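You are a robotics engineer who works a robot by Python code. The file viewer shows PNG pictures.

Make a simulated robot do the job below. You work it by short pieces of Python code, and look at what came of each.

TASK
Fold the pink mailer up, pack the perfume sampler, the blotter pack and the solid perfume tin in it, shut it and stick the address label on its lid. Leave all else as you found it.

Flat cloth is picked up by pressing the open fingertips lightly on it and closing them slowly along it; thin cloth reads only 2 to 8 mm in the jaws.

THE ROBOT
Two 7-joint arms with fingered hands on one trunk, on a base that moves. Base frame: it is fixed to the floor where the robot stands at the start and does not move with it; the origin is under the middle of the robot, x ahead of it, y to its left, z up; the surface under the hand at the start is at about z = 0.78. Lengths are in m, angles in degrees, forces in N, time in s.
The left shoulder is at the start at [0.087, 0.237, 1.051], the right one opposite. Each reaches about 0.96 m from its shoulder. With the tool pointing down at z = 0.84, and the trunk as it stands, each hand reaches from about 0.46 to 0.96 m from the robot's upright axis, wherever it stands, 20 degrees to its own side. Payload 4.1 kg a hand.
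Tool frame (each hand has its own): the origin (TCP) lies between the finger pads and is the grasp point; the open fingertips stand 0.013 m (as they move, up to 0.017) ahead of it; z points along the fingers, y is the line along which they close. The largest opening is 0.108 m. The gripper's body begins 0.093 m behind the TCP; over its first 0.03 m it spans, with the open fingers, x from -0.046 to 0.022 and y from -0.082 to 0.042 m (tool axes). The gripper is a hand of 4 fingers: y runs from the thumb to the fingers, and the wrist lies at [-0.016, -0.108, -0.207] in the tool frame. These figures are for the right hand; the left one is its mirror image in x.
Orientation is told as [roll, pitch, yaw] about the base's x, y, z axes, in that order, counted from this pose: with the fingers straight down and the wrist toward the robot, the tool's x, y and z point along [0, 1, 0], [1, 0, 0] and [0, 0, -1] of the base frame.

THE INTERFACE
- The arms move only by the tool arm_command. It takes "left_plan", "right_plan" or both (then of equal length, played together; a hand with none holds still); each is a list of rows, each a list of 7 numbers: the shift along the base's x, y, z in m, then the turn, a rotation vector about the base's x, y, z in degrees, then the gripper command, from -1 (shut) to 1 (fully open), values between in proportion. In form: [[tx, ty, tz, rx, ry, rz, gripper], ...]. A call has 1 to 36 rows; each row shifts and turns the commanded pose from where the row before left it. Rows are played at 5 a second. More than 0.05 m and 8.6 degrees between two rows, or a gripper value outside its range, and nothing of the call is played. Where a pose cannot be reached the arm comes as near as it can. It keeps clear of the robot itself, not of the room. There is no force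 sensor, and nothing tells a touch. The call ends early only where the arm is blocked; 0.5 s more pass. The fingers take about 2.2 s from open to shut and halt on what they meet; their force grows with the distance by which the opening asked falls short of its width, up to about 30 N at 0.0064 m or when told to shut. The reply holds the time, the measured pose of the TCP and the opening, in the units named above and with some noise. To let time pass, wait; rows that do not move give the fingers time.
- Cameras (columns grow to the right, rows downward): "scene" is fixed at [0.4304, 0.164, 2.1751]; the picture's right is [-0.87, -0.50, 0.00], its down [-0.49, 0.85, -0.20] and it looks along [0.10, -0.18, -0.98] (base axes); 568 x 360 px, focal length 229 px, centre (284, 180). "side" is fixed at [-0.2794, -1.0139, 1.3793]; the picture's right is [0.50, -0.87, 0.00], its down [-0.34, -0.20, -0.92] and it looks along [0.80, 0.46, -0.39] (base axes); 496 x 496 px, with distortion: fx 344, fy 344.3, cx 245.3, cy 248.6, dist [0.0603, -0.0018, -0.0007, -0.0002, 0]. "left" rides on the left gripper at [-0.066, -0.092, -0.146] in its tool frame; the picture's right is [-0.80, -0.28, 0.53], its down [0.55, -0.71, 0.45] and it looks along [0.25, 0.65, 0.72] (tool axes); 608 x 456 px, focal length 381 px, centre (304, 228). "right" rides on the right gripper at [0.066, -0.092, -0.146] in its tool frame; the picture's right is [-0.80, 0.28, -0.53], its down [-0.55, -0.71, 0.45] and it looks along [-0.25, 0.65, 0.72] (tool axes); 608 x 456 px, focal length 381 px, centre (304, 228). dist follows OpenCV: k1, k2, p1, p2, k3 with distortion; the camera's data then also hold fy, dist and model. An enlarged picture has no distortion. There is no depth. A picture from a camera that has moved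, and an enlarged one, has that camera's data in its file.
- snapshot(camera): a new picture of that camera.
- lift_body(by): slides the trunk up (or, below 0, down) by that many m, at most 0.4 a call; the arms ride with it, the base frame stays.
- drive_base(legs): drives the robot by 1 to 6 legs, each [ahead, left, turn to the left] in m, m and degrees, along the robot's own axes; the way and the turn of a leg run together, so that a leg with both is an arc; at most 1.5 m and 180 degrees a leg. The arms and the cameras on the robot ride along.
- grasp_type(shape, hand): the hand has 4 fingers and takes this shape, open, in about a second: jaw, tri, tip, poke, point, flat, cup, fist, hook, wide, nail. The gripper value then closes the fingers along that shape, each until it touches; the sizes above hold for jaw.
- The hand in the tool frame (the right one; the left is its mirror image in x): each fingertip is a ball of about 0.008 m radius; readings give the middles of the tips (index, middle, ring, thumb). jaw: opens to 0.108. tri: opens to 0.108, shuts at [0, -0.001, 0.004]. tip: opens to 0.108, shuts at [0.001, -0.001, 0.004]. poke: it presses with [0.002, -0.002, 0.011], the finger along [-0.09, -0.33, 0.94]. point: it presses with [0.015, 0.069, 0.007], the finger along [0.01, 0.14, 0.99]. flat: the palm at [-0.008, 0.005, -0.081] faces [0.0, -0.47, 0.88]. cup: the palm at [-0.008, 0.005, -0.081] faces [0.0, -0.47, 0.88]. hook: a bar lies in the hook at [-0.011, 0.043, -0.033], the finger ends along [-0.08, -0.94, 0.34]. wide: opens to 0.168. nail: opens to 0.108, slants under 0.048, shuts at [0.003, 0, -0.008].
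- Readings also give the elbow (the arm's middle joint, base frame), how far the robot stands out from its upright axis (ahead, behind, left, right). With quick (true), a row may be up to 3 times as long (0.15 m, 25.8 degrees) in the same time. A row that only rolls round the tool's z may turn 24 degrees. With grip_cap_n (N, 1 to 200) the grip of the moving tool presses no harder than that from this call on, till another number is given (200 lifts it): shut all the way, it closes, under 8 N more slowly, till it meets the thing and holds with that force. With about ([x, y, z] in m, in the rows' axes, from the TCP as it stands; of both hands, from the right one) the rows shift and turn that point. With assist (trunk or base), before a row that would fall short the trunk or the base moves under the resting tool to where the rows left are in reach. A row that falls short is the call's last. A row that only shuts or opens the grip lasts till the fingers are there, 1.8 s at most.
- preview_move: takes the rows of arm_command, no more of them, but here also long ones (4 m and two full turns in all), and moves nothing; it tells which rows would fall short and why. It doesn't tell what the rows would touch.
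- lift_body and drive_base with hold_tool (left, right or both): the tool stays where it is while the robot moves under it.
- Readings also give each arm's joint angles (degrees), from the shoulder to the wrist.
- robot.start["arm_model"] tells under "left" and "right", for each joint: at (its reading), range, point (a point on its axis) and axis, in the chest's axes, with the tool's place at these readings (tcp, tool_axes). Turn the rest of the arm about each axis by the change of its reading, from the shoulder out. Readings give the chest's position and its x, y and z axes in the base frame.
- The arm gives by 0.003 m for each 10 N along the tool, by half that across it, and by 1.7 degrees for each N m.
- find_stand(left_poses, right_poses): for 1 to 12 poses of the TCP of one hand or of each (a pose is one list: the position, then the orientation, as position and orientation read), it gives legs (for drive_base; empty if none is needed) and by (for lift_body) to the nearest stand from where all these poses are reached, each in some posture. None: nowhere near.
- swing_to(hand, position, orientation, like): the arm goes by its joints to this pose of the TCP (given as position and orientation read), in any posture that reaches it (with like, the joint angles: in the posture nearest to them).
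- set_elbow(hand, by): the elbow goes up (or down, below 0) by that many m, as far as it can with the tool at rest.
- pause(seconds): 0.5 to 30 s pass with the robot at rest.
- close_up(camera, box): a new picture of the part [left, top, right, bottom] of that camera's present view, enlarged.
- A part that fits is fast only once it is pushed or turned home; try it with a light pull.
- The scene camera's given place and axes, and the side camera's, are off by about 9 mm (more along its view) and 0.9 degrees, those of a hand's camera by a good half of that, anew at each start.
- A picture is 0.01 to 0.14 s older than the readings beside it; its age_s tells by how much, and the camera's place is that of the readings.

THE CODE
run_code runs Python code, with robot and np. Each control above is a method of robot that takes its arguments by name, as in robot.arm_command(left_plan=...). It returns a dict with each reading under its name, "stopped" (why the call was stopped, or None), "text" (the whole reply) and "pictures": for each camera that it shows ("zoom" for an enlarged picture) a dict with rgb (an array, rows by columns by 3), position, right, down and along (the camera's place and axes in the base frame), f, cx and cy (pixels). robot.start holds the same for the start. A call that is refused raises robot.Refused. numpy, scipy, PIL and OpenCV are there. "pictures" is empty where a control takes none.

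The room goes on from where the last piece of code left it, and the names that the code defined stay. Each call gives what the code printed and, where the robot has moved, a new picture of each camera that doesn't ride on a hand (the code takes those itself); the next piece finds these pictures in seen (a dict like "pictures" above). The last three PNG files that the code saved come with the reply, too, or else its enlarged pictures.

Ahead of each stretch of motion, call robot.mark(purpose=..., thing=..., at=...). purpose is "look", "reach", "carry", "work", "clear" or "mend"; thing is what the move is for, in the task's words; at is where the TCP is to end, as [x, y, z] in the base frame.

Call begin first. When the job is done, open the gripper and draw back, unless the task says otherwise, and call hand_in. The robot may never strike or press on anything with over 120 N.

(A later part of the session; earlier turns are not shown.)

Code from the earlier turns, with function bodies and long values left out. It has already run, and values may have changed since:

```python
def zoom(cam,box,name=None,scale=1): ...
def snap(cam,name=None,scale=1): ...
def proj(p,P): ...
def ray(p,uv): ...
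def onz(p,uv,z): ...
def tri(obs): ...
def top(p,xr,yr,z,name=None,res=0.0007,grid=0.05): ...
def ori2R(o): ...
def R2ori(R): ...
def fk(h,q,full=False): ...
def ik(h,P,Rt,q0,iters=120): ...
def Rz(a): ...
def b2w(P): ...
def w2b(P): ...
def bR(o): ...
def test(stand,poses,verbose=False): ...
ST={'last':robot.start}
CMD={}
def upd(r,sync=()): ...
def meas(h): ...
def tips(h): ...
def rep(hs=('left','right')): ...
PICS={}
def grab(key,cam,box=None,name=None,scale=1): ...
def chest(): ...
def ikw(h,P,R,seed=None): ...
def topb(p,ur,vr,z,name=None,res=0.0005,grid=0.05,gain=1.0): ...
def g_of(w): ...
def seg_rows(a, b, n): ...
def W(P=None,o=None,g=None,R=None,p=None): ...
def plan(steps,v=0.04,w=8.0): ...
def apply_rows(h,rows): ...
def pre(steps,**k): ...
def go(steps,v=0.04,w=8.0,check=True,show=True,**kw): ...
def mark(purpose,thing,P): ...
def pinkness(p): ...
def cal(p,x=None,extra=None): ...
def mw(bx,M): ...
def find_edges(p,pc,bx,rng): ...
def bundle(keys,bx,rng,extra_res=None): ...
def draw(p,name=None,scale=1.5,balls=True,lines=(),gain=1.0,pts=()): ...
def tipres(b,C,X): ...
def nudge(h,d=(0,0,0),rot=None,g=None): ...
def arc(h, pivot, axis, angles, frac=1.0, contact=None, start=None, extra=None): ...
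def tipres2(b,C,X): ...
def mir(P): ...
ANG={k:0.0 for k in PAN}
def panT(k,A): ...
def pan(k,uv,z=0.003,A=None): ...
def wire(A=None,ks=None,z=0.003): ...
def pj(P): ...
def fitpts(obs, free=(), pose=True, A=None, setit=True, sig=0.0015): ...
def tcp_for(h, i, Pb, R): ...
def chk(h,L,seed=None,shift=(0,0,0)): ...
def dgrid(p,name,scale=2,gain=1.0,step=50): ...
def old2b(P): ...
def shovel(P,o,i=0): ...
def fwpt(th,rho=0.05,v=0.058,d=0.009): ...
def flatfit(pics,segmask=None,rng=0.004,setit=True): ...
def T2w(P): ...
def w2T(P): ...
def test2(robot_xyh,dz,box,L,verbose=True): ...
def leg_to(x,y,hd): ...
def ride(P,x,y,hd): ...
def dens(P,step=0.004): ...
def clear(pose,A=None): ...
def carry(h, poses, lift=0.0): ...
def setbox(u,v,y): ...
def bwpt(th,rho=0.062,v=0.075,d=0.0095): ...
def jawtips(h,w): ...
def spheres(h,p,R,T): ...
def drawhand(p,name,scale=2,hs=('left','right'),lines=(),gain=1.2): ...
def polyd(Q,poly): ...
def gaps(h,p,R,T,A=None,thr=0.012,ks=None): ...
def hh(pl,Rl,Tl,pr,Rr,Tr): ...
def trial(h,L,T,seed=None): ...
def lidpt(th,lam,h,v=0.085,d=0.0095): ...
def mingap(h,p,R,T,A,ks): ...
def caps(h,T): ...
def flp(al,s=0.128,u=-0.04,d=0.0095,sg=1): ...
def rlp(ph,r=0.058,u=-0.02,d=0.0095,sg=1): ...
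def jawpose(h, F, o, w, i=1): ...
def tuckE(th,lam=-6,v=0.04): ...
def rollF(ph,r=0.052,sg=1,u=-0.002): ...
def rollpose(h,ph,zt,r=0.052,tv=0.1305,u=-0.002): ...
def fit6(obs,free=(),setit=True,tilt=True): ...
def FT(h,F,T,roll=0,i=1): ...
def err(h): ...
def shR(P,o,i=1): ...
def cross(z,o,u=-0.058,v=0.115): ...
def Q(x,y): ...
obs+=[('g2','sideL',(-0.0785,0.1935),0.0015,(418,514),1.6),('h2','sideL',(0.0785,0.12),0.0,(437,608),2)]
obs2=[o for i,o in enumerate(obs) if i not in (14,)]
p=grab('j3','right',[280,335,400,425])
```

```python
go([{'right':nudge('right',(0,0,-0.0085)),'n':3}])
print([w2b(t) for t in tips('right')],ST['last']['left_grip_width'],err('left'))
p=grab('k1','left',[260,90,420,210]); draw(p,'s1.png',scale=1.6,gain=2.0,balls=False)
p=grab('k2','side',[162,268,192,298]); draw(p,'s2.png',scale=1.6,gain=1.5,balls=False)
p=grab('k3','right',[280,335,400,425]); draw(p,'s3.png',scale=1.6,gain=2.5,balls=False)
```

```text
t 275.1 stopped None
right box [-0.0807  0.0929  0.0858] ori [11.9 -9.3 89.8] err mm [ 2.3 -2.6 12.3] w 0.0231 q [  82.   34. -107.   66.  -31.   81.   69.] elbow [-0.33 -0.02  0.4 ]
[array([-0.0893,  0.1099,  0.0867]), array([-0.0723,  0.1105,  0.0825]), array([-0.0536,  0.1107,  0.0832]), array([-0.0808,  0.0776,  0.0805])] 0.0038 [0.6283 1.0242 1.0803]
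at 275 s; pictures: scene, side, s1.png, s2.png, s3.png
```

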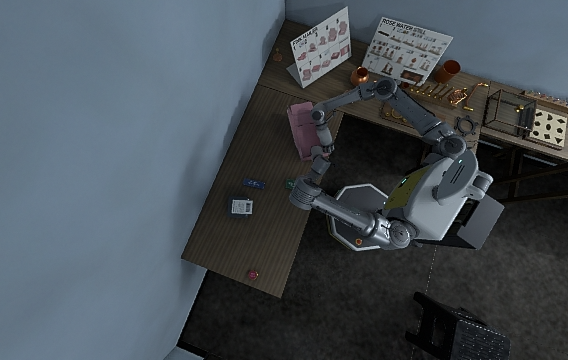

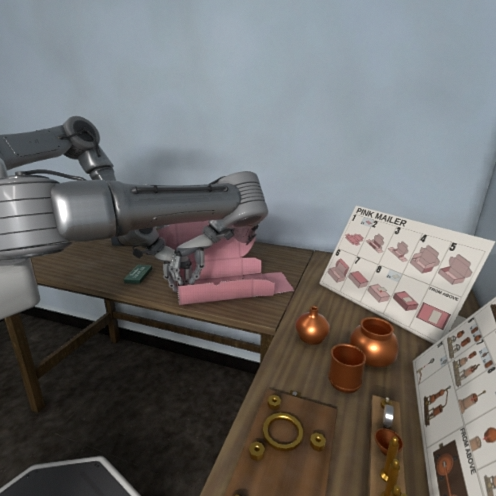

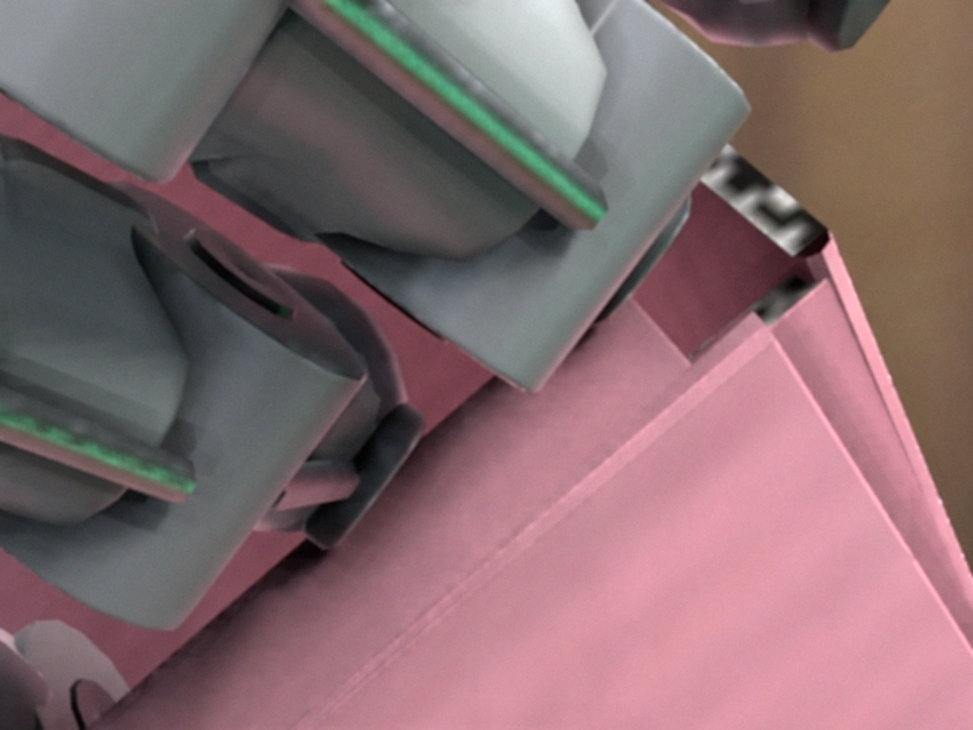

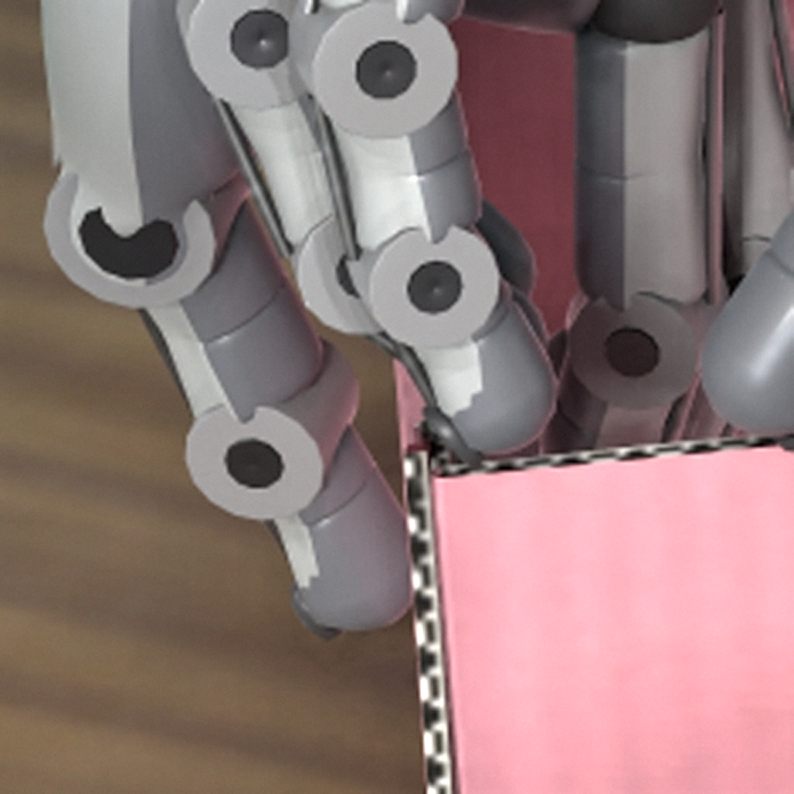

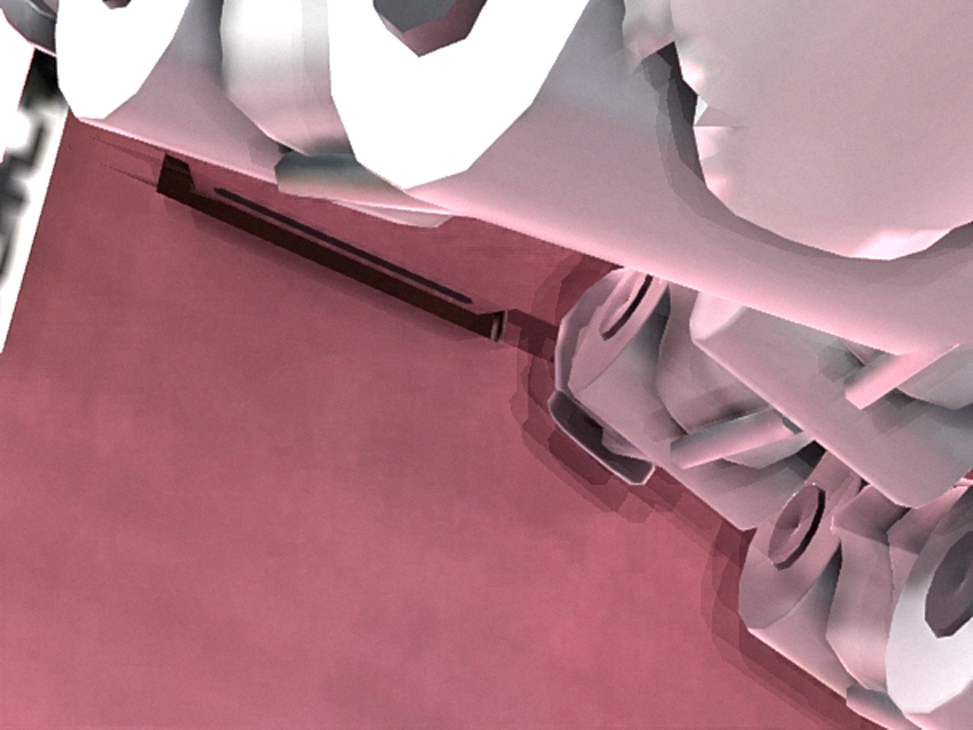

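```python
print(pan('tuck',(0.3648,0.05),0.0,ANG)[0], pan('tuck',(0.3648,0.05),0.0,{**ANG,'back':90,'lid':-2})[0])
o=[0,-10,90]
S=[{'right':W([-0.083,0.0945,0.105]),'n':2},{'right':W([-0.07,0.05,0.19],[6,-10,90])},{'right':W([0.02,0.03,0.30],o)},{'right':W([0.12,0.03,0.325],o)},{'right':W([0.17,0.03,0.315],o)},{'right':W([0.175,0.03,0.268],o),'v':0.025}]
pre(S)
Tr=jawtips('right',0.02)
for s in S: print(w2b(s['right']['p']),gaps('right',s['right']['p'],s['right'].get('R',CMD['right']['R']),Tr,thr=0.03),hh(*meas('left'),jawtips('left',0.01),s['right']['p'],s['right'].get('R',CMD['right']['R']),Tr))
print(gaps('right',b2w([0.10,0.03,0.268]),bR(o),Tr,A={'back':90,'lid':0},thr=0.03))
```

```text
[0.1346 0.0497 0.2813] [0.0765 0.0497 0.2874]
16 rows; right hand would fall short: row 11, 12, 13, 14 (row 11: joint 6 at its end (1 is at the shoulder); short by 0.026 m and 0.0 degrees; no clear posture reaches the last pose from here; it does with the base 0.141 m ahead and 0.141 to the left; with assist the robot looks for a place from which the rows are in reach)
right fingertips at the last pose, as now bent (base frame): [[0.659, -0.251, 1.047], [0.673, -0.238, 1.047], [0.686, -0.226, 1.051], [0.687, -0.269, 1.043]]
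[-0.083   0.0945  0.105 ] {'front': 'th 17', 'feL': 'f1 22', 'sideL': 'f1 19', 'spineL': 'f1 15', 'inL': 'f1 15'} palm-f2 14
[-0.07  0.05  0.19] {} palm-f2 64
[0.02 0.03 0.3 ] {} wrist-f1 130
[0.12  0.03  0.325] {} wrist-f0 163
[0.17  0.03  0.315] {} wrist-f0 183
[0.175 0.03  0.268] {'tuck': 'f0 23'} wrist-f0 170
{'tuck': 'f0 11'}
at 275 s; pictures: scene, side
```

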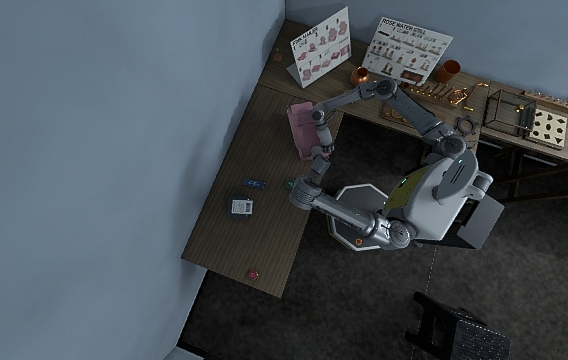

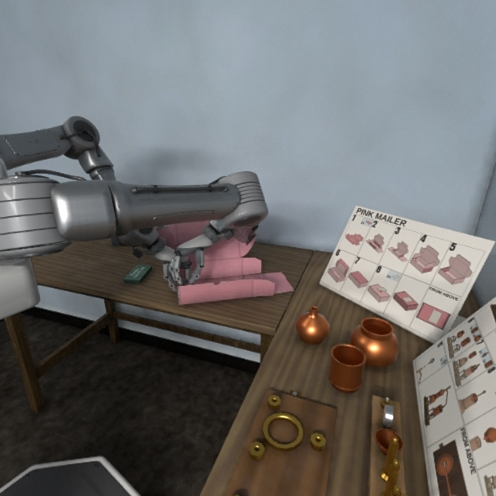

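```python
for o in ([0,-35,90],[0,-45,85],[0,-40,70]):
    S=[{'right':W([-0.083,0.0945,0.105]),'n':2},{'right':W([-0.07,0.05,0.19],[6,-22,90])},{'right':W([0.02,0.04,0.30],o)},{'right':W([0.12,0.04,0.325],o)},{'right':W([0.168,0.04,0.31],o)},{'right':W([0.172,0.04,0.258],o),'v':0.025},{'right':W([0.09,0.04,0.262],o),'v':0.02}]
    print(o); pre(S)
    for s in S[2:]: print('  ',w2b(s['right']['p']),gaps('right',s['right']['p'],s['right'].get('R',CMD['right']['R']),Tr,thr=0.03))
    print('  end',gaps('right',b2w([0.09,0.04,0.262]),bR(o),Tr,A={'back':90,'lid':0},thr=0.03))
```

```text
[0, -35, 90]
22 rows; right hand would fall short: row 9, 10, 11, 12, 13, 14 (row 9: joint 6 at its end (1 is at the shoulder); short by 0.011 m and 1.0 degrees; no clear posture reaches the last pose from here; it does with the base 0.2 m ahead and 0.0 to the left; it does with the tool turned by [-4.0, -27.0, -12.0] degrees about the base axes; with assist the robot looks for a place from which the rows are in reach)
right fingertips at the last pose, as now bent (base frame): [[0.59, -0.302, 1.048], [0.604, -0.289, 1.048], [0.618, -0.278, 1.052], [0.616, -0.317, 1.031]]
   [0.02 0.04 0.3 ] {}
   [0.12  0.04  0.325] {'tuck': 'th 24'}
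   [0.168 0.04  0.31 ] {'tuck': 'th 29'}
   [0.172 0.04  0.258] {'tuck': 'f0 19'}
   [0.09  0.04  0.262] {'tuck': 'f2 4'}
  end {'lid': 'th 20', 'tuck': 'f0 1'}
[0, -45, 85]
22 rows; right hand would fall short: row 9, 10, 11, 12, 13, 14, 15, 17 (row 9: joint 6 at its end (1 is at the shoulder); short by 0.008 m and 1.0 degrees; no clear posture reaches the last pose from here; it does with the base 0.1 m ahead and 0.0 to the left and the trunk moved by -0.15; it does with the tool turned by [-8.0, -25.0, -15.0] degrees about the base axes; with assist the robot looks for a place from which the rows are in reach)
right fingertips at the last pose, as now bent (base frame): [[0.592, -0.302, 1.051], [0.607, -0.29, 1.051], [0.622, -0.281, 1.054], [0.614, -0.316, 1.029]]
   [0.02 0.04 0.3 ] {}
   [0.12  0.04  0.325] {'tuck': 'th 22'}
   [0.168 0.04  0.31 ] {'tuck': 'th 27'}
   [0.172 0.04  0.258] {'tuck': 'th 19'}
   [0.09  0.04  0.262] {'tuck': 'f2 4'}
  end {'lid': 'th 18', 'tuck': 'th 0'}
[0, -40, 70]
22 rows; right hand would fall short: row 12, 13, 14, 16, 17 (row 12: the arm is stretched; short by 0.02 m and 0.0 degrees; another posture of the arm reaches the last pose; with assist the robot looks for a place from which the rows are in reach)
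right fingertips at the last pose, as now bent (base frame): [[0.593, -0.297, 1.049], [0.611, -0.29, 1.049], [0.628, -0.284, 1.053], [0.612, -0.318, 1.03]]
   [0.02 0.04 0.3 ] {}
   [0.12  0.04  0.325] {'tuck': 'th 24'}
   [0.168 0.04  0.31 ] {'tuck': 'th 22'}
   [0.172 0.04  0.258] {'tuck': 'th 2'}
   [0.09  0.04  0.262] {'tuck': 'f2 2'}
  end {'lid': 'th 18', 'tuck': 'th -14'}
at 275 s; pictures: scene, side
```

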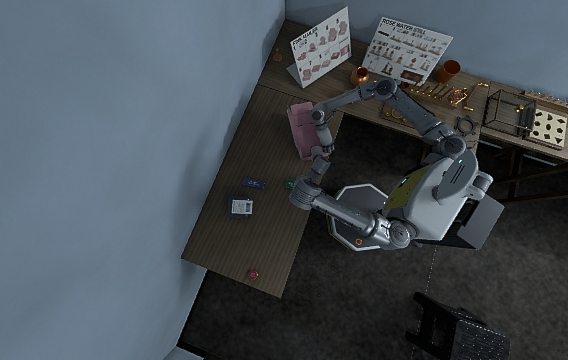

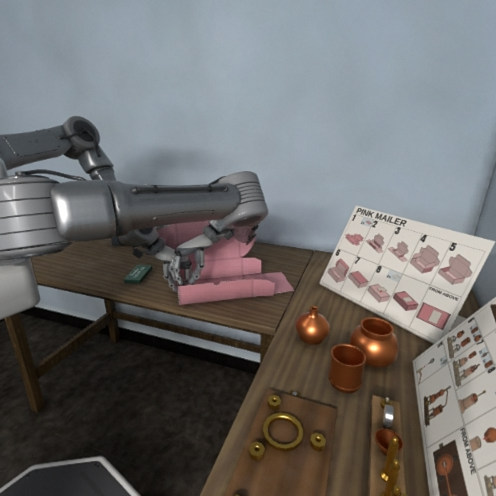

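```python
w=0.06; Tw=jawtips('right',w)
for o in ([0,-20,10],[0,-25,0],[0,-15,15]):
    Pa=jawpose('right',[0.158,0.03,0.258],o,w); Pb=jawpose('right',[0.08,0.03,0.262],o,w)
    S=[{'right':W([-0.083,0.0945,0.105]),'n':2},{'right':W([-0.08,0.04,0.19],[6,-15,65],g=g_of(w))},{'right':W([-0.01,0.03,0.29],[0,o[1],30])},{'right':W(Pa+[-0.045,0,0.075],o)},{'right':W(Pa+[0,0,0.06],o)},{'right':W(Pa,o),'v':0.025},{'right':W(Pb,o),'v':0.02}]
    print(o); pre(S)
    for s in S[1:-1]: print('  ',w2b(s['right']['p']),gaps('right',s['right']['p'],s['right'].get('R',CMD['right']['R']),Tw,thr=0.03),hh(*meas('left'),jawtips('left',0.01),s['right']['p'],s['right']['R'],Tw))
    print('  end',gaps('right',b2w(Pb),bR(o),Tw,A={'back':90,'lid':0},thr=0.03),hh(*meas('left'),jawtips('left',0.01),b2w(Pb),bR(o),Tw))
```

```text
[0, -20, 10]
23 rows; every row is in reach
   [-0.08  0.04  0.19] {} palm-f2 72
   [-0.01  0.03  0.29] {} wrist-f0 124
   [0.0748 0.0334 0.3238] {} wrist-th 157
   [0.1198 0.0334 0.3088] {} wrist-th 159
   [0.1198 0.0334 0.2488] {'tuck': 'f0 10'} palm-th 131
  end {'lid': 'f0 30', 'tuck': 'f0 -4'} palm-th 120
[0, -25, 0]
24 rows; every row is in reach
   [-0.08  0.04  0.19] {} palm-f2 72
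   [-0.01  0.03  0.29] {} wrist-f0 126
   [0.0769 0.04   0.3206] {} wrist-th 143
   [0.1219 0.04   0.3056] {} wrist-th 147
   [0.1219 0.04   0.2456] {'lid': 'th 29', 'tuck': 'f0 11'} wrist-cam 106
  end {'lid': 'f0 30', 'tuck': 'f2 -2'} palm-th 108
[0, -15, 15]
23 rows; every row is in reach
   [-0.08  0.04  0.19] {} palm-f2 72
   [-0.01  0.03  0.29] {} wrist-f0 122
   [0.074  0.0299 0.327 ] {} wrist-th 166
   [0.119  0.0299 0.312 ] {} wrist-th 168
   [0.119  0.0299 0.252 ] {'tuck': 'f0 10'} palm-th 138
  end {'lid': 'f0 30', 'tuck': 'f0 -6'} wrist-f0 124
at 275 s; pictures: scene, side
```

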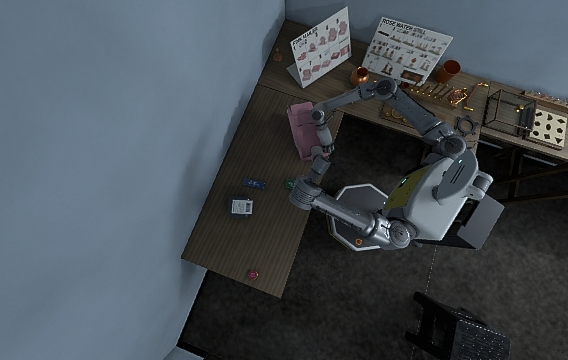

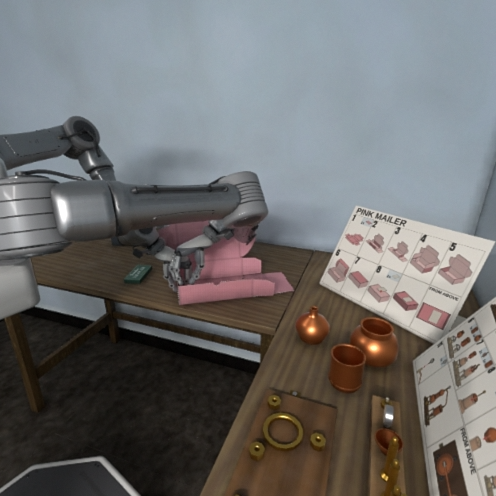

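```python
o=[0,-20,10]; Pa=jawpose('right',[0.160,0.03,0.258],o,w); Pb=jawpose('right',[0.08,0.03,0.262],o,w)
mark('mend','pink mailer',Pa+[0,0,0.05])
go([{'right':W([-0.083,0.0945,0.105]),'n':2},{'right':W([-0.08,0.04,0.19],[6,-15,65],g=g_of(w))},{'right':W([-0.01,0.03,0.29],[0,o[1],30])},{'right':W(Pa+[-0.045,0,0.07],o)},{'right':W(Pa+[0,0,0.05],o)}])
p=grab('m1','side',[150,170,310,330]); draw(p,'s1.png',scale=2,gain=1.2,balls=True,lines=wire(ANG,['front','back','lid','tuck','sideL','inR']))
p=grab('m2','right'); draw(p,'s2.png',scale=1.6,gain=1.2,balls=True,lines=wire(ANG,['front','back','lid','tuck','sideL','inR']))
```

```text
t 279.0 stopped None
right box [0.1228 0.0322 0.299 ] ori [  0.2 -20.   10.1] err mm [ 1.  -1.2  0.2] w 0.0574 q [ 102.   46. -109.   86.  -18.   11.  126.] elbow [-0.38 -0.02  0.55]
at 279 s; pictures: scene, side, s1.png, s2.png
```

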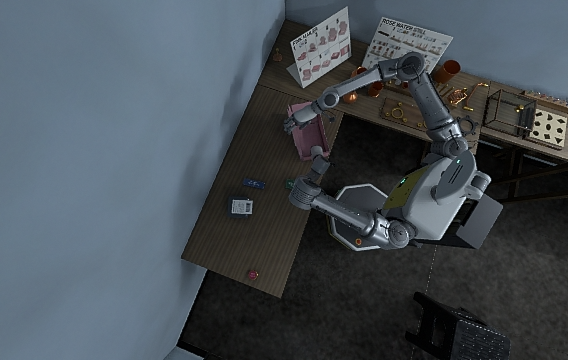

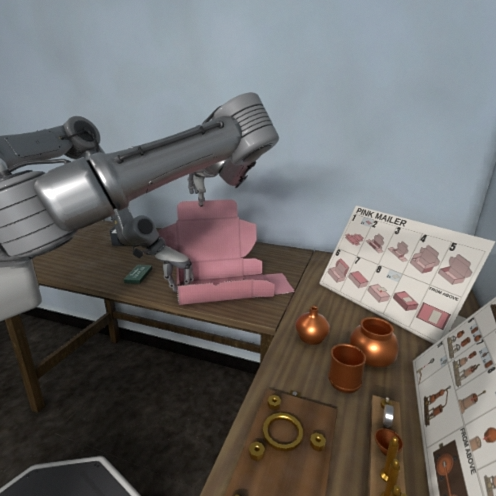

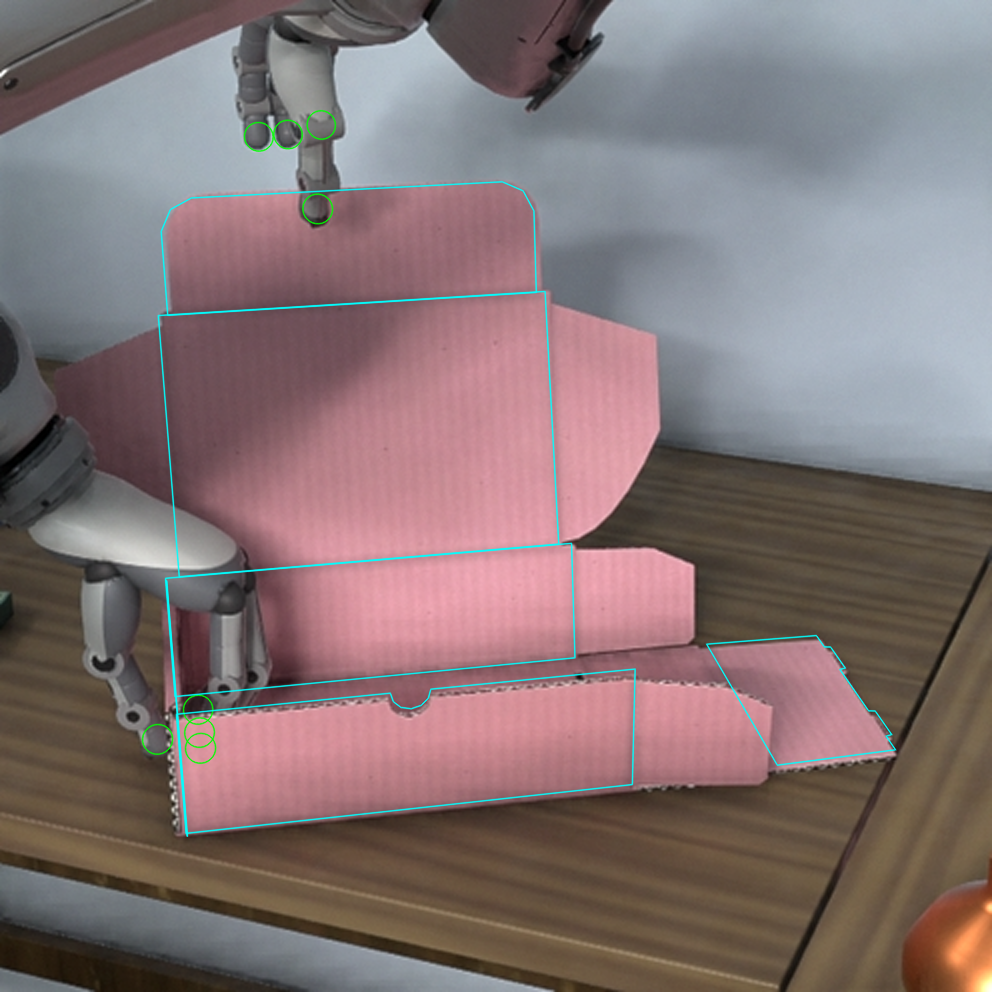

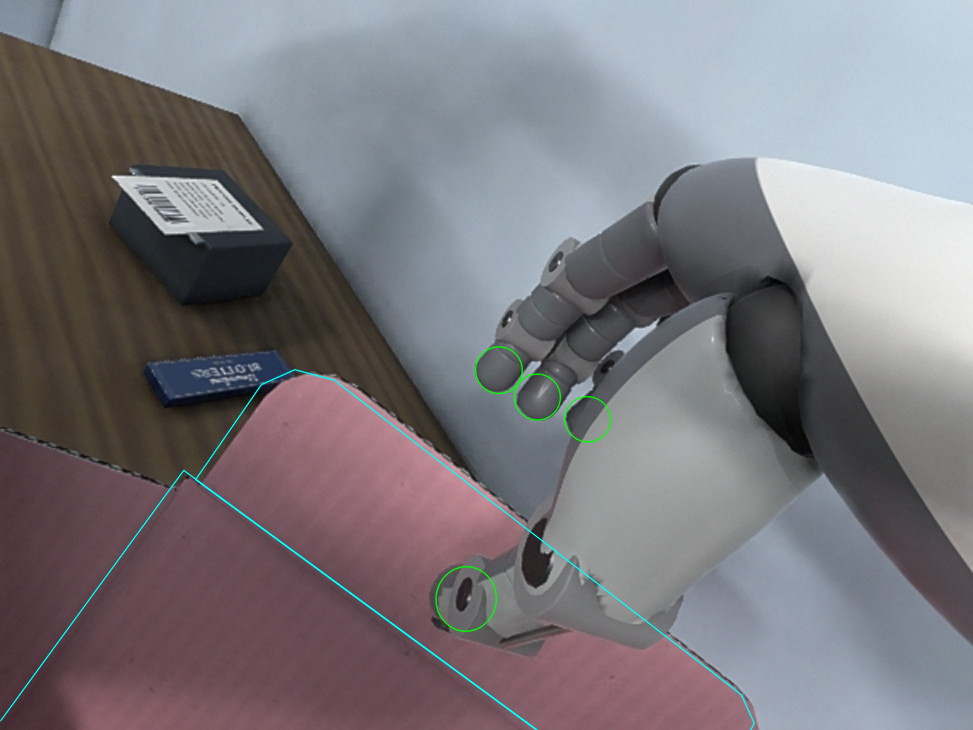

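```python
mark('mend','pink mailer',Pb)
go([{'right':W(Pa,o),'v':0.025},{'right':W(Pb,o),'v':0.016}])
p=grab('m3','side',[150,170,310,330]); draw(p,'s1.png',scale=2,gain=1.2,balls=True,lines=wire({**ANG,'back':90,'lid':2,'tuck':0},['front','back','lid','tuck','sideL','inR']))
p=grab('m4','left',[20,340,140,430]); draw(p,'s2.png',scale=1.6,gain=1.8,balls=False)
p=grab('m5','side',[162,268,192,298]); draw(p,'s3.png',scale=1.6,gain=1.5,balls=False)
```

```text
t 281.1 stopped None
right box [0.0411 0.0329 0.2511] ori [  0.1 -20.1  10.1] err mm [-0.7 -0.5 -1.7] w 0.0585 q [  97.   56. -109.  100.  -22.    5.  122.] elbow [-0.44 -0.04  0.53]
at 281 s; pictures: scene, side, s1.png, s2.png, s3.png
```

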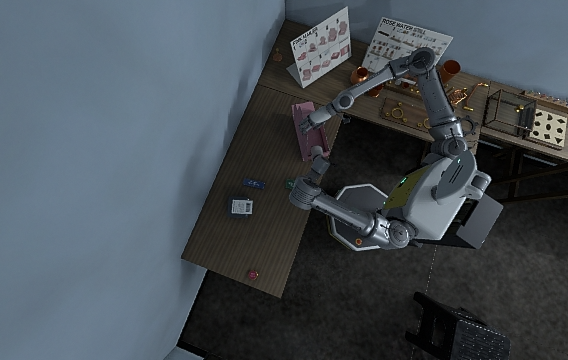

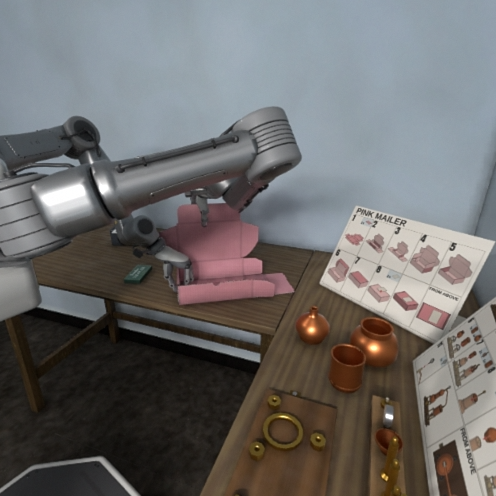

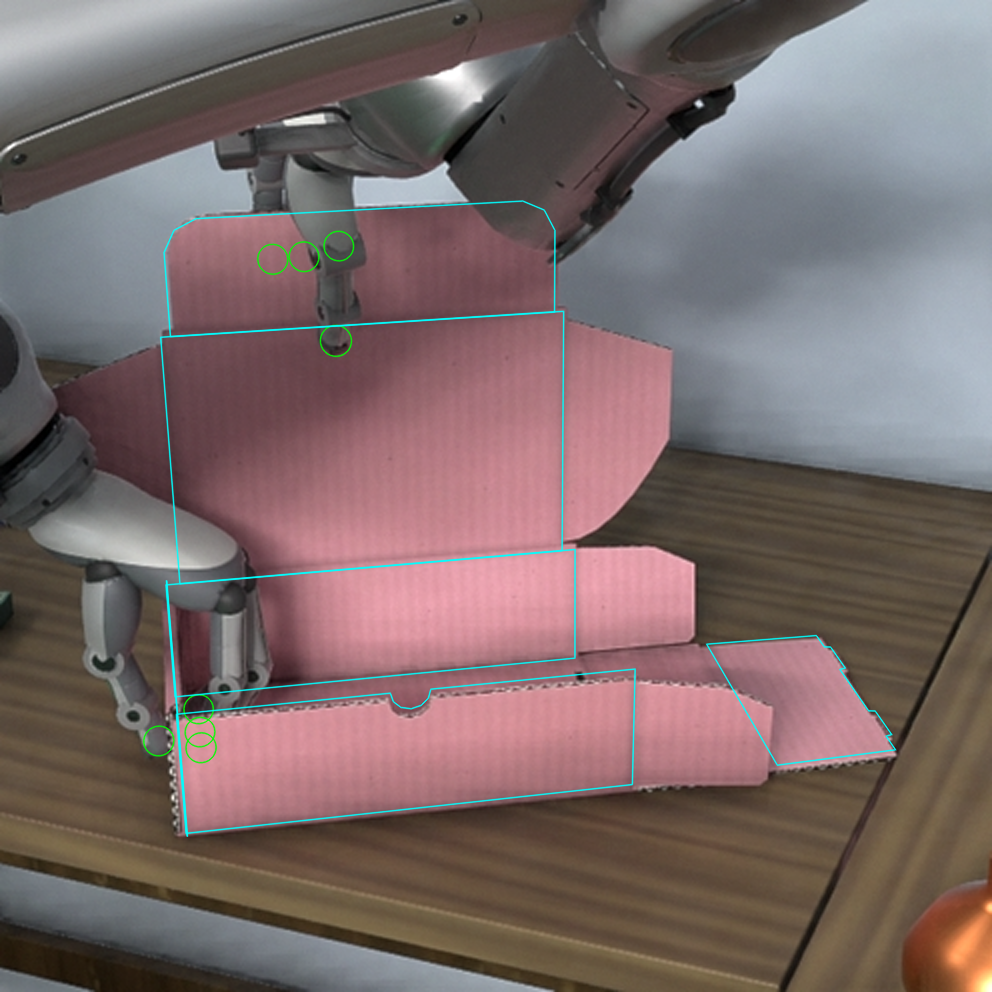

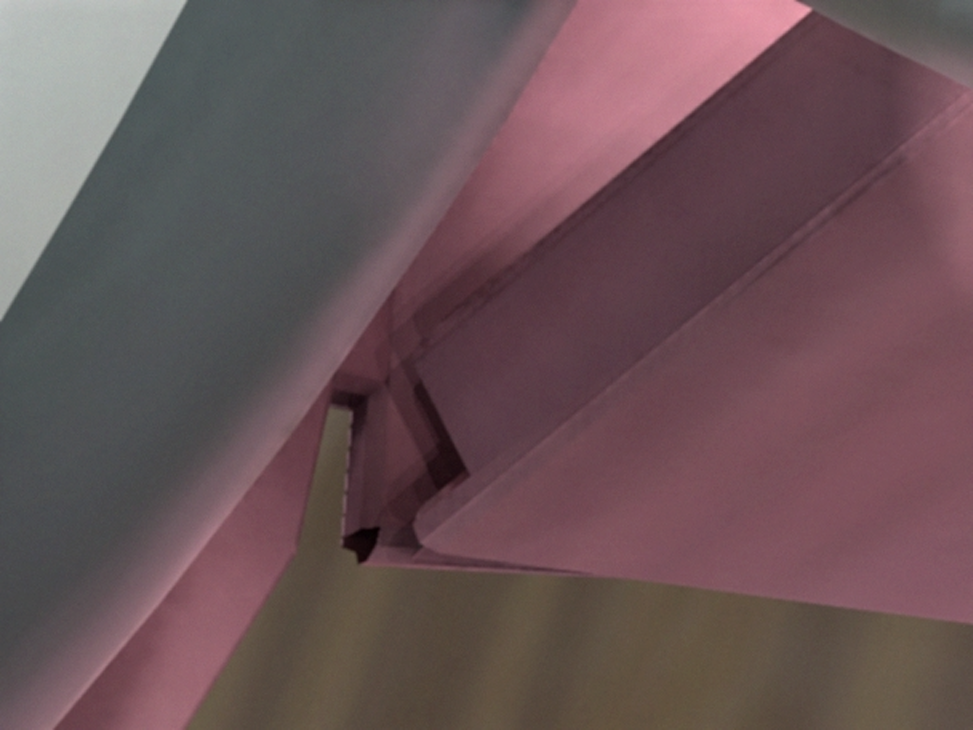

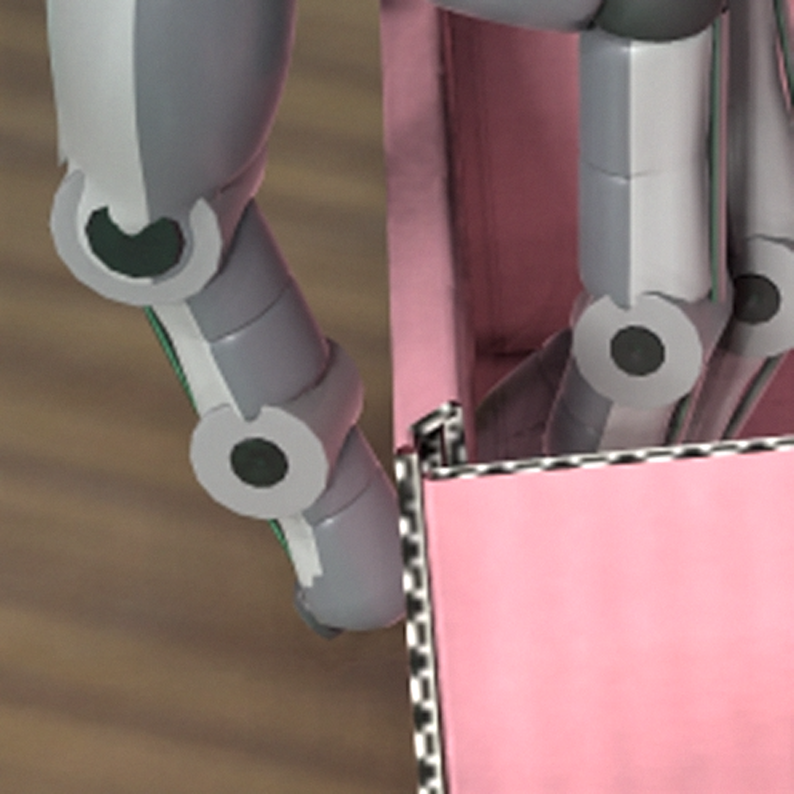

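```python
print([w2b(t) for t in tips('left')],ST['last']['left_grip_width'])
go([{'left':W(g=g_of(0.0135)),'n':1}],grip_cap_n=30)
print([w2b(t) for t in tips('left')],ST['last']['left_grip_width'])
p=grab('m6','side',[150,170,310,330]); draw(p,'s1.png',scale=2,gain=1.2,balls=True,lines=wire({**ANG,'back':90,'lid':2,'tuck':0},['front','back','lid','tuck','sideL','inR']))
p=grab('m7','left',[20,340,140,430]); draw(p,'s2.png',scale=1.6,gain=1.8,balls=False)
p=grab('m8','side',[162,268,192,298]); draw(p,'s3.png',scale=1.6,gain=1.5,balls=False)
```

```text
[array([-0.0154,  0.1068,  0.0173]), array([0.0019, 0.1065, 0.0173]), array([0.0212, 0.1061, 0.021 ]), array([-0.0035,  0.1288,  0.0174])] 0.0036
t 282.6 stopped None
left box [-0.0056  0.1151  0.0208] ori [  0.2  -0.5 -97.5] err mm [0.7 0.7 0.9] w 0.0155 q [  97.   35. -135.  108.   -6.  -25.  125.] elbow [0.17 0.39 0.49]
[array([-0.0161,  0.1012,  0.0169]), array([0.0029, 0.1001, 0.0176]), array([0.0201, 0.0995, 0.0212]), array([-0.0021,  0.1331,  0.0172])] 0.0155
at 283 s; pictures: scene, side, s1.png, s2.png, s3.png
```

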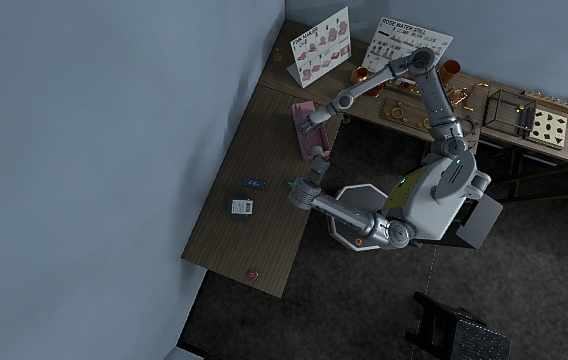

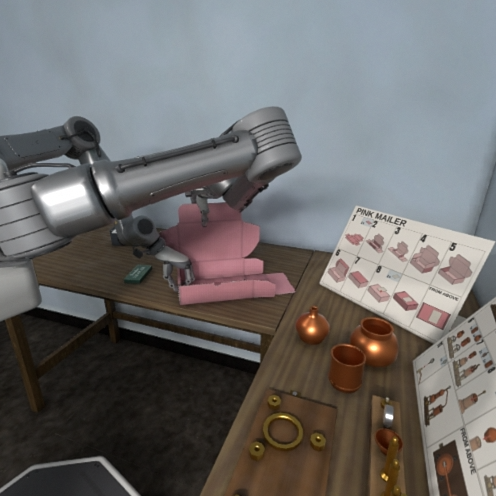

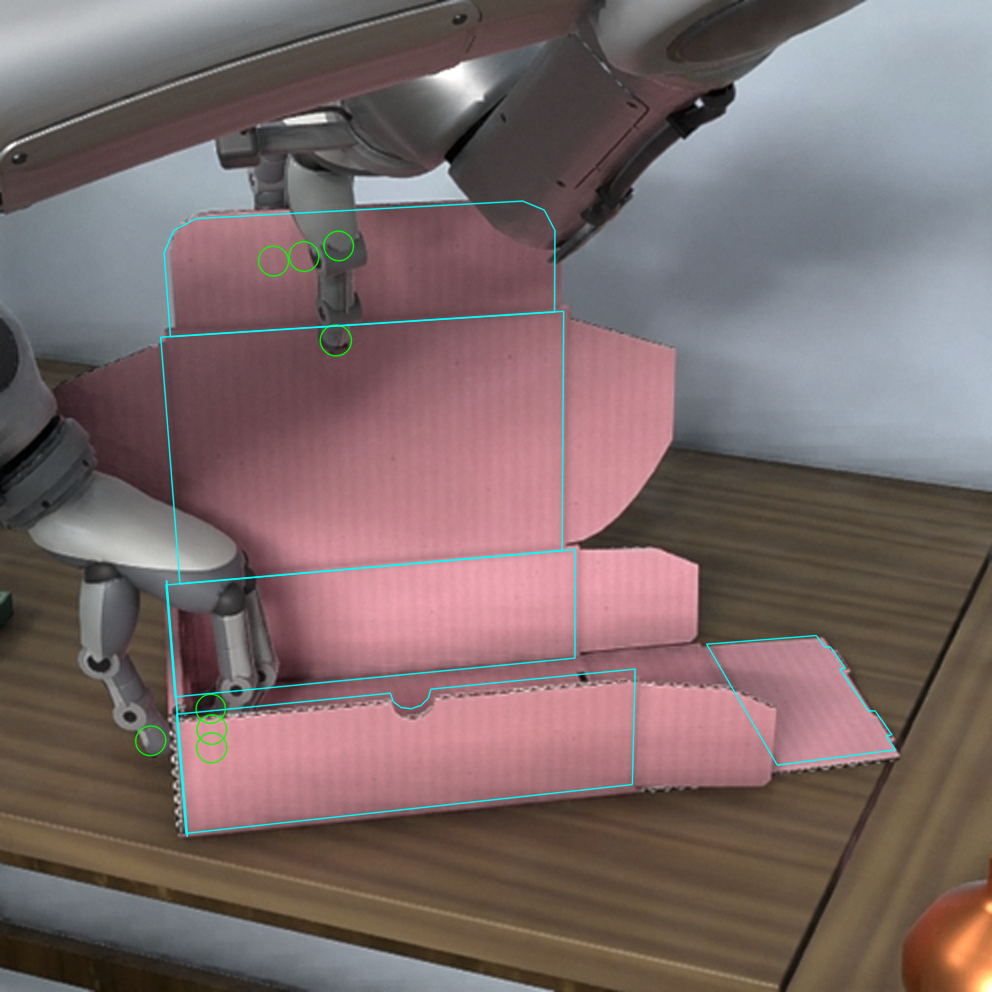

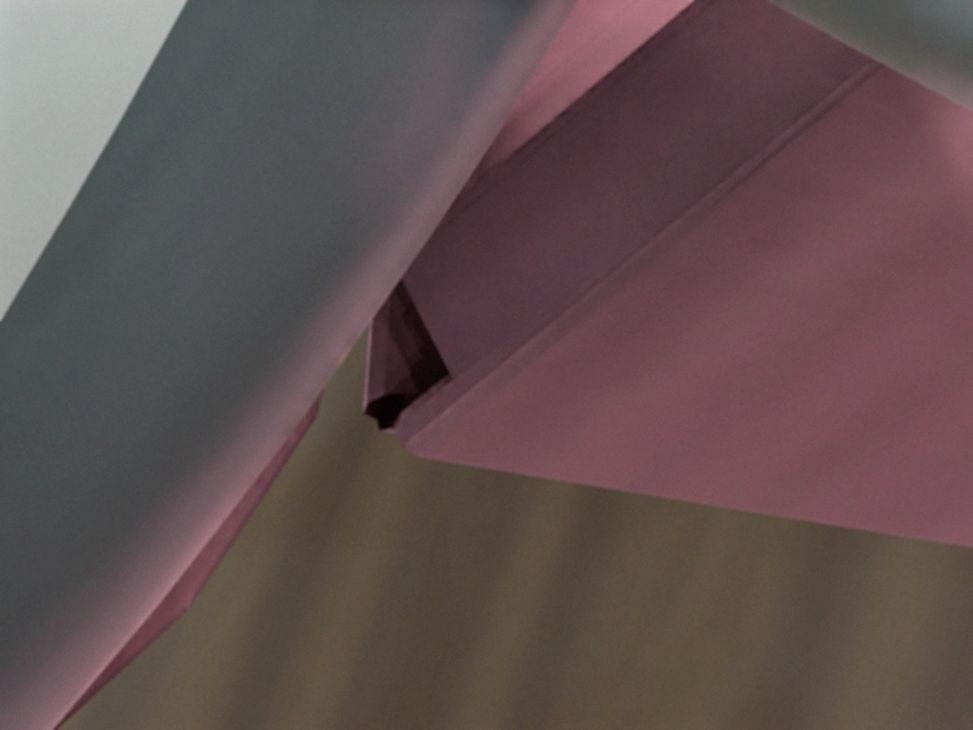

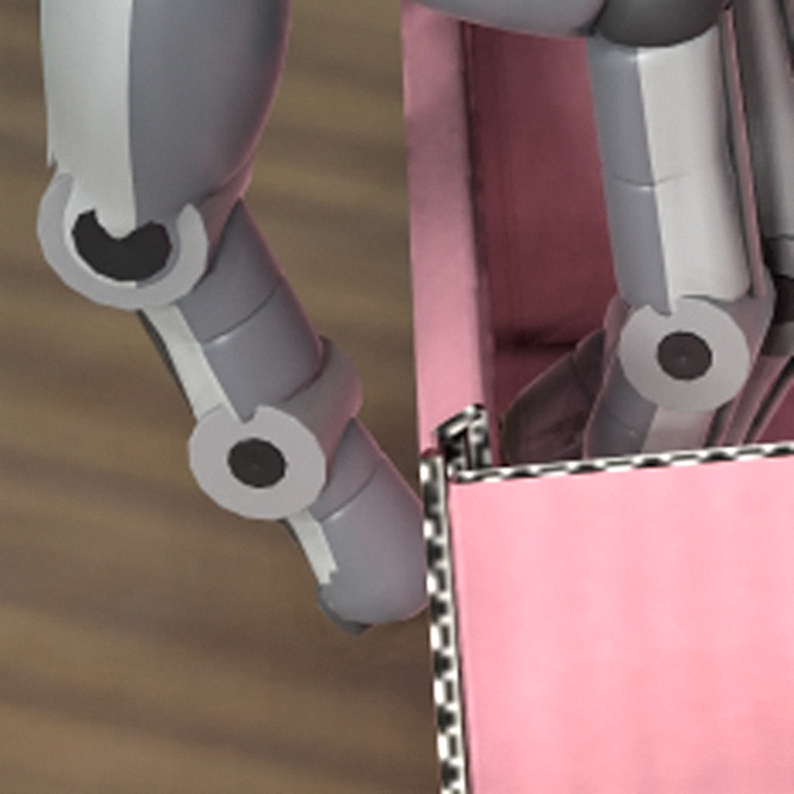

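```python
go([{'left':W(g=g_of(0.028)),'n':1}])
print([w2b(t) for t in tips('left')],ST['last']['left_grip_width'])
p=grab('n1','side',[160,262,196,298]); draw(p,'s3.png',scale=1.8,gain=1.6,balls=False)
p=grab('n2','left'); draw(p,'s2.png',scale=1.6,gain=1.5,balls=False)
```

```text
t 284.6 stopped None
left box [-0.0055  0.1148  0.021 ] ori [  0.2  -0.6 -97.5] err mm [0.8 0.3 1.1] w 0.0311 q [  97.   35. -135.  108.   -6.  -25.  125.] elbow [0.17 0.39 0.49]
[array([-0.0181,  0.0905,  0.0173]), array([0.0003, 0.0918, 0.0163]), array([0.019 , 0.0892, 0.0211]), array([-0.002 ,  0.136 ,  0.0175])] 0.0311
at 285 s; pictures: scene, side, s3.png, s2.png
```

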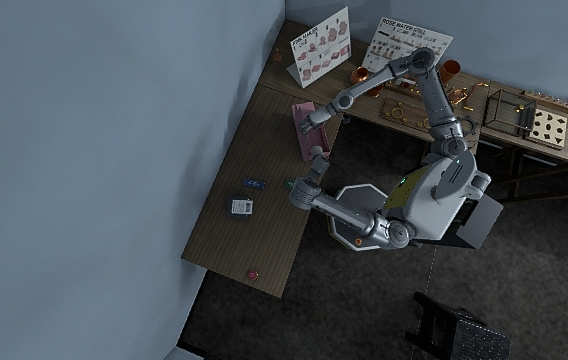

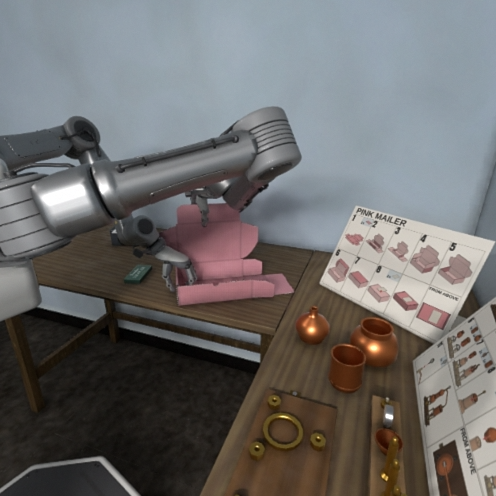

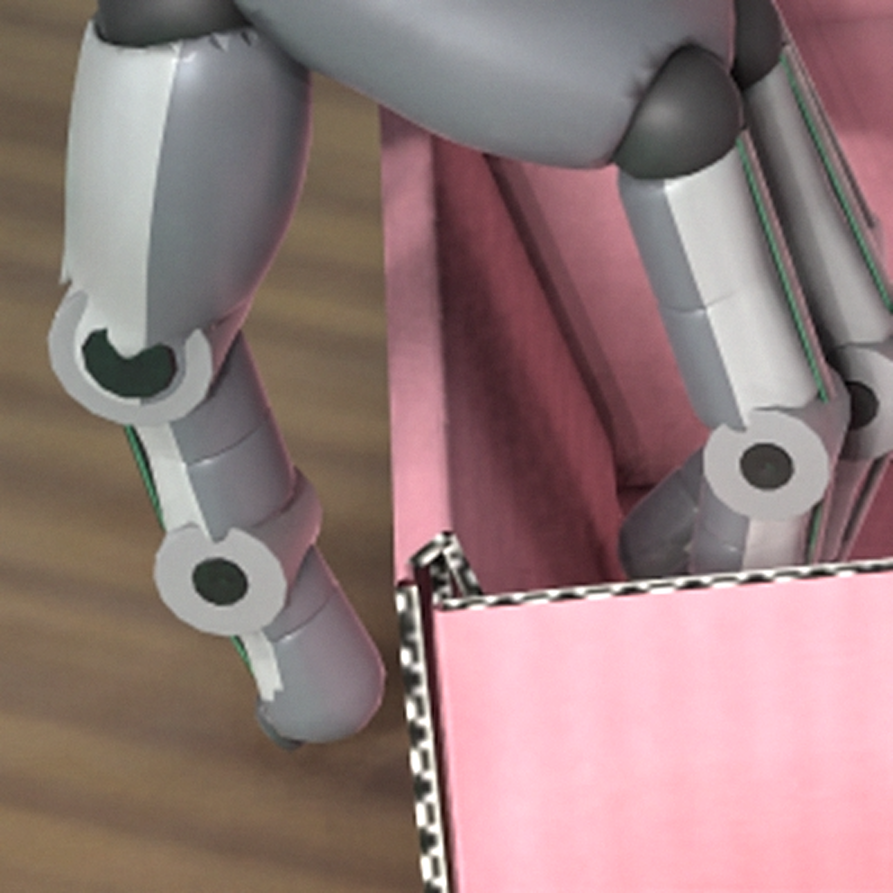

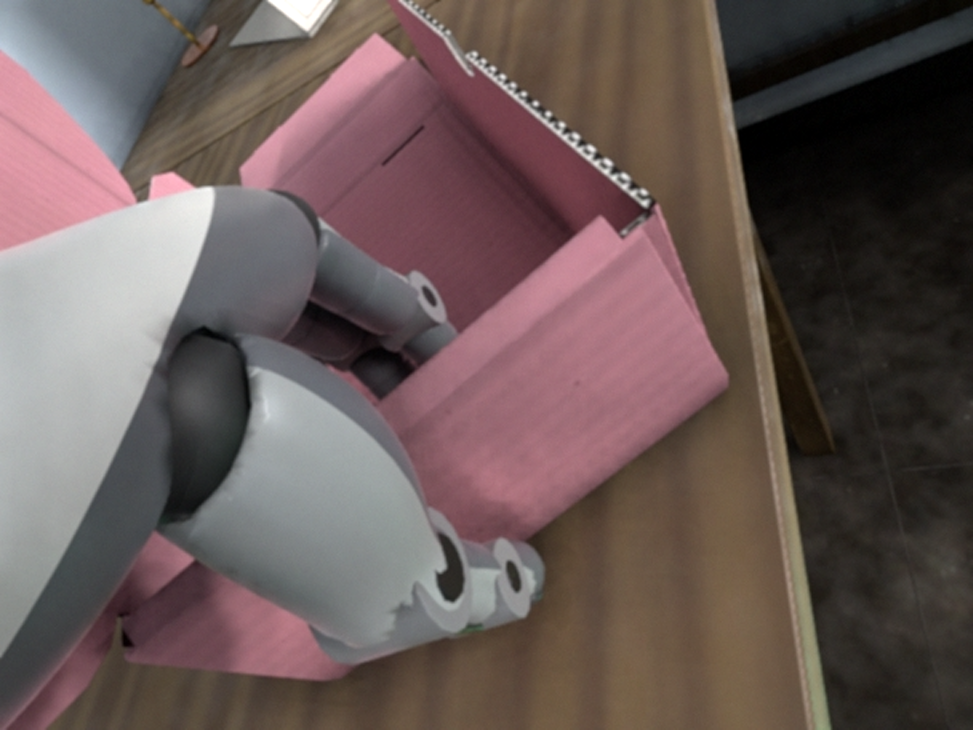

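```python
mark('mend','pink mailer',w2b(CMD['left']['p']))
go([{'left':W(g=-1),'n':1}],grip_cap_n=12)
print([w2b(t) for t in tips('left')],ST['last']['left_grip_width'])
p=grab('n3','side',[160,262,196,298]); draw(p,'s3.png',scale=1.8,gain=1.6,balls=False)
p=grab('n4','left'); draw(p,'s2.png',scale=1.6,gain=1.5,balls=False)
p=grab('n5','left',[20,340,140,430]); draw(p,'s1.png',scale=1.6,gain=1.8,balls=False)
```

```text
t 285.9 stopped None
left box [-0.0055  0.1151  0.0204] ori [  0.2  -0.5 -97.5] err mm [0.8 0.6 0.5] w 0.0215 q [  97.   35. -135.  108.   -6.  -25.  125.] elbow [0.17 0.39 0.49]
[array([-0.0154,  0.0997,  0.018 ]), array([0.0026, 0.097 , 0.0184]), array([0.0204, 0.0964, 0.0212]), array([-0.0056,  0.1221,  0.0182])] 0.0215
at 286 s; pictures: scene, side, s3.png, s2.png, s1.png
```

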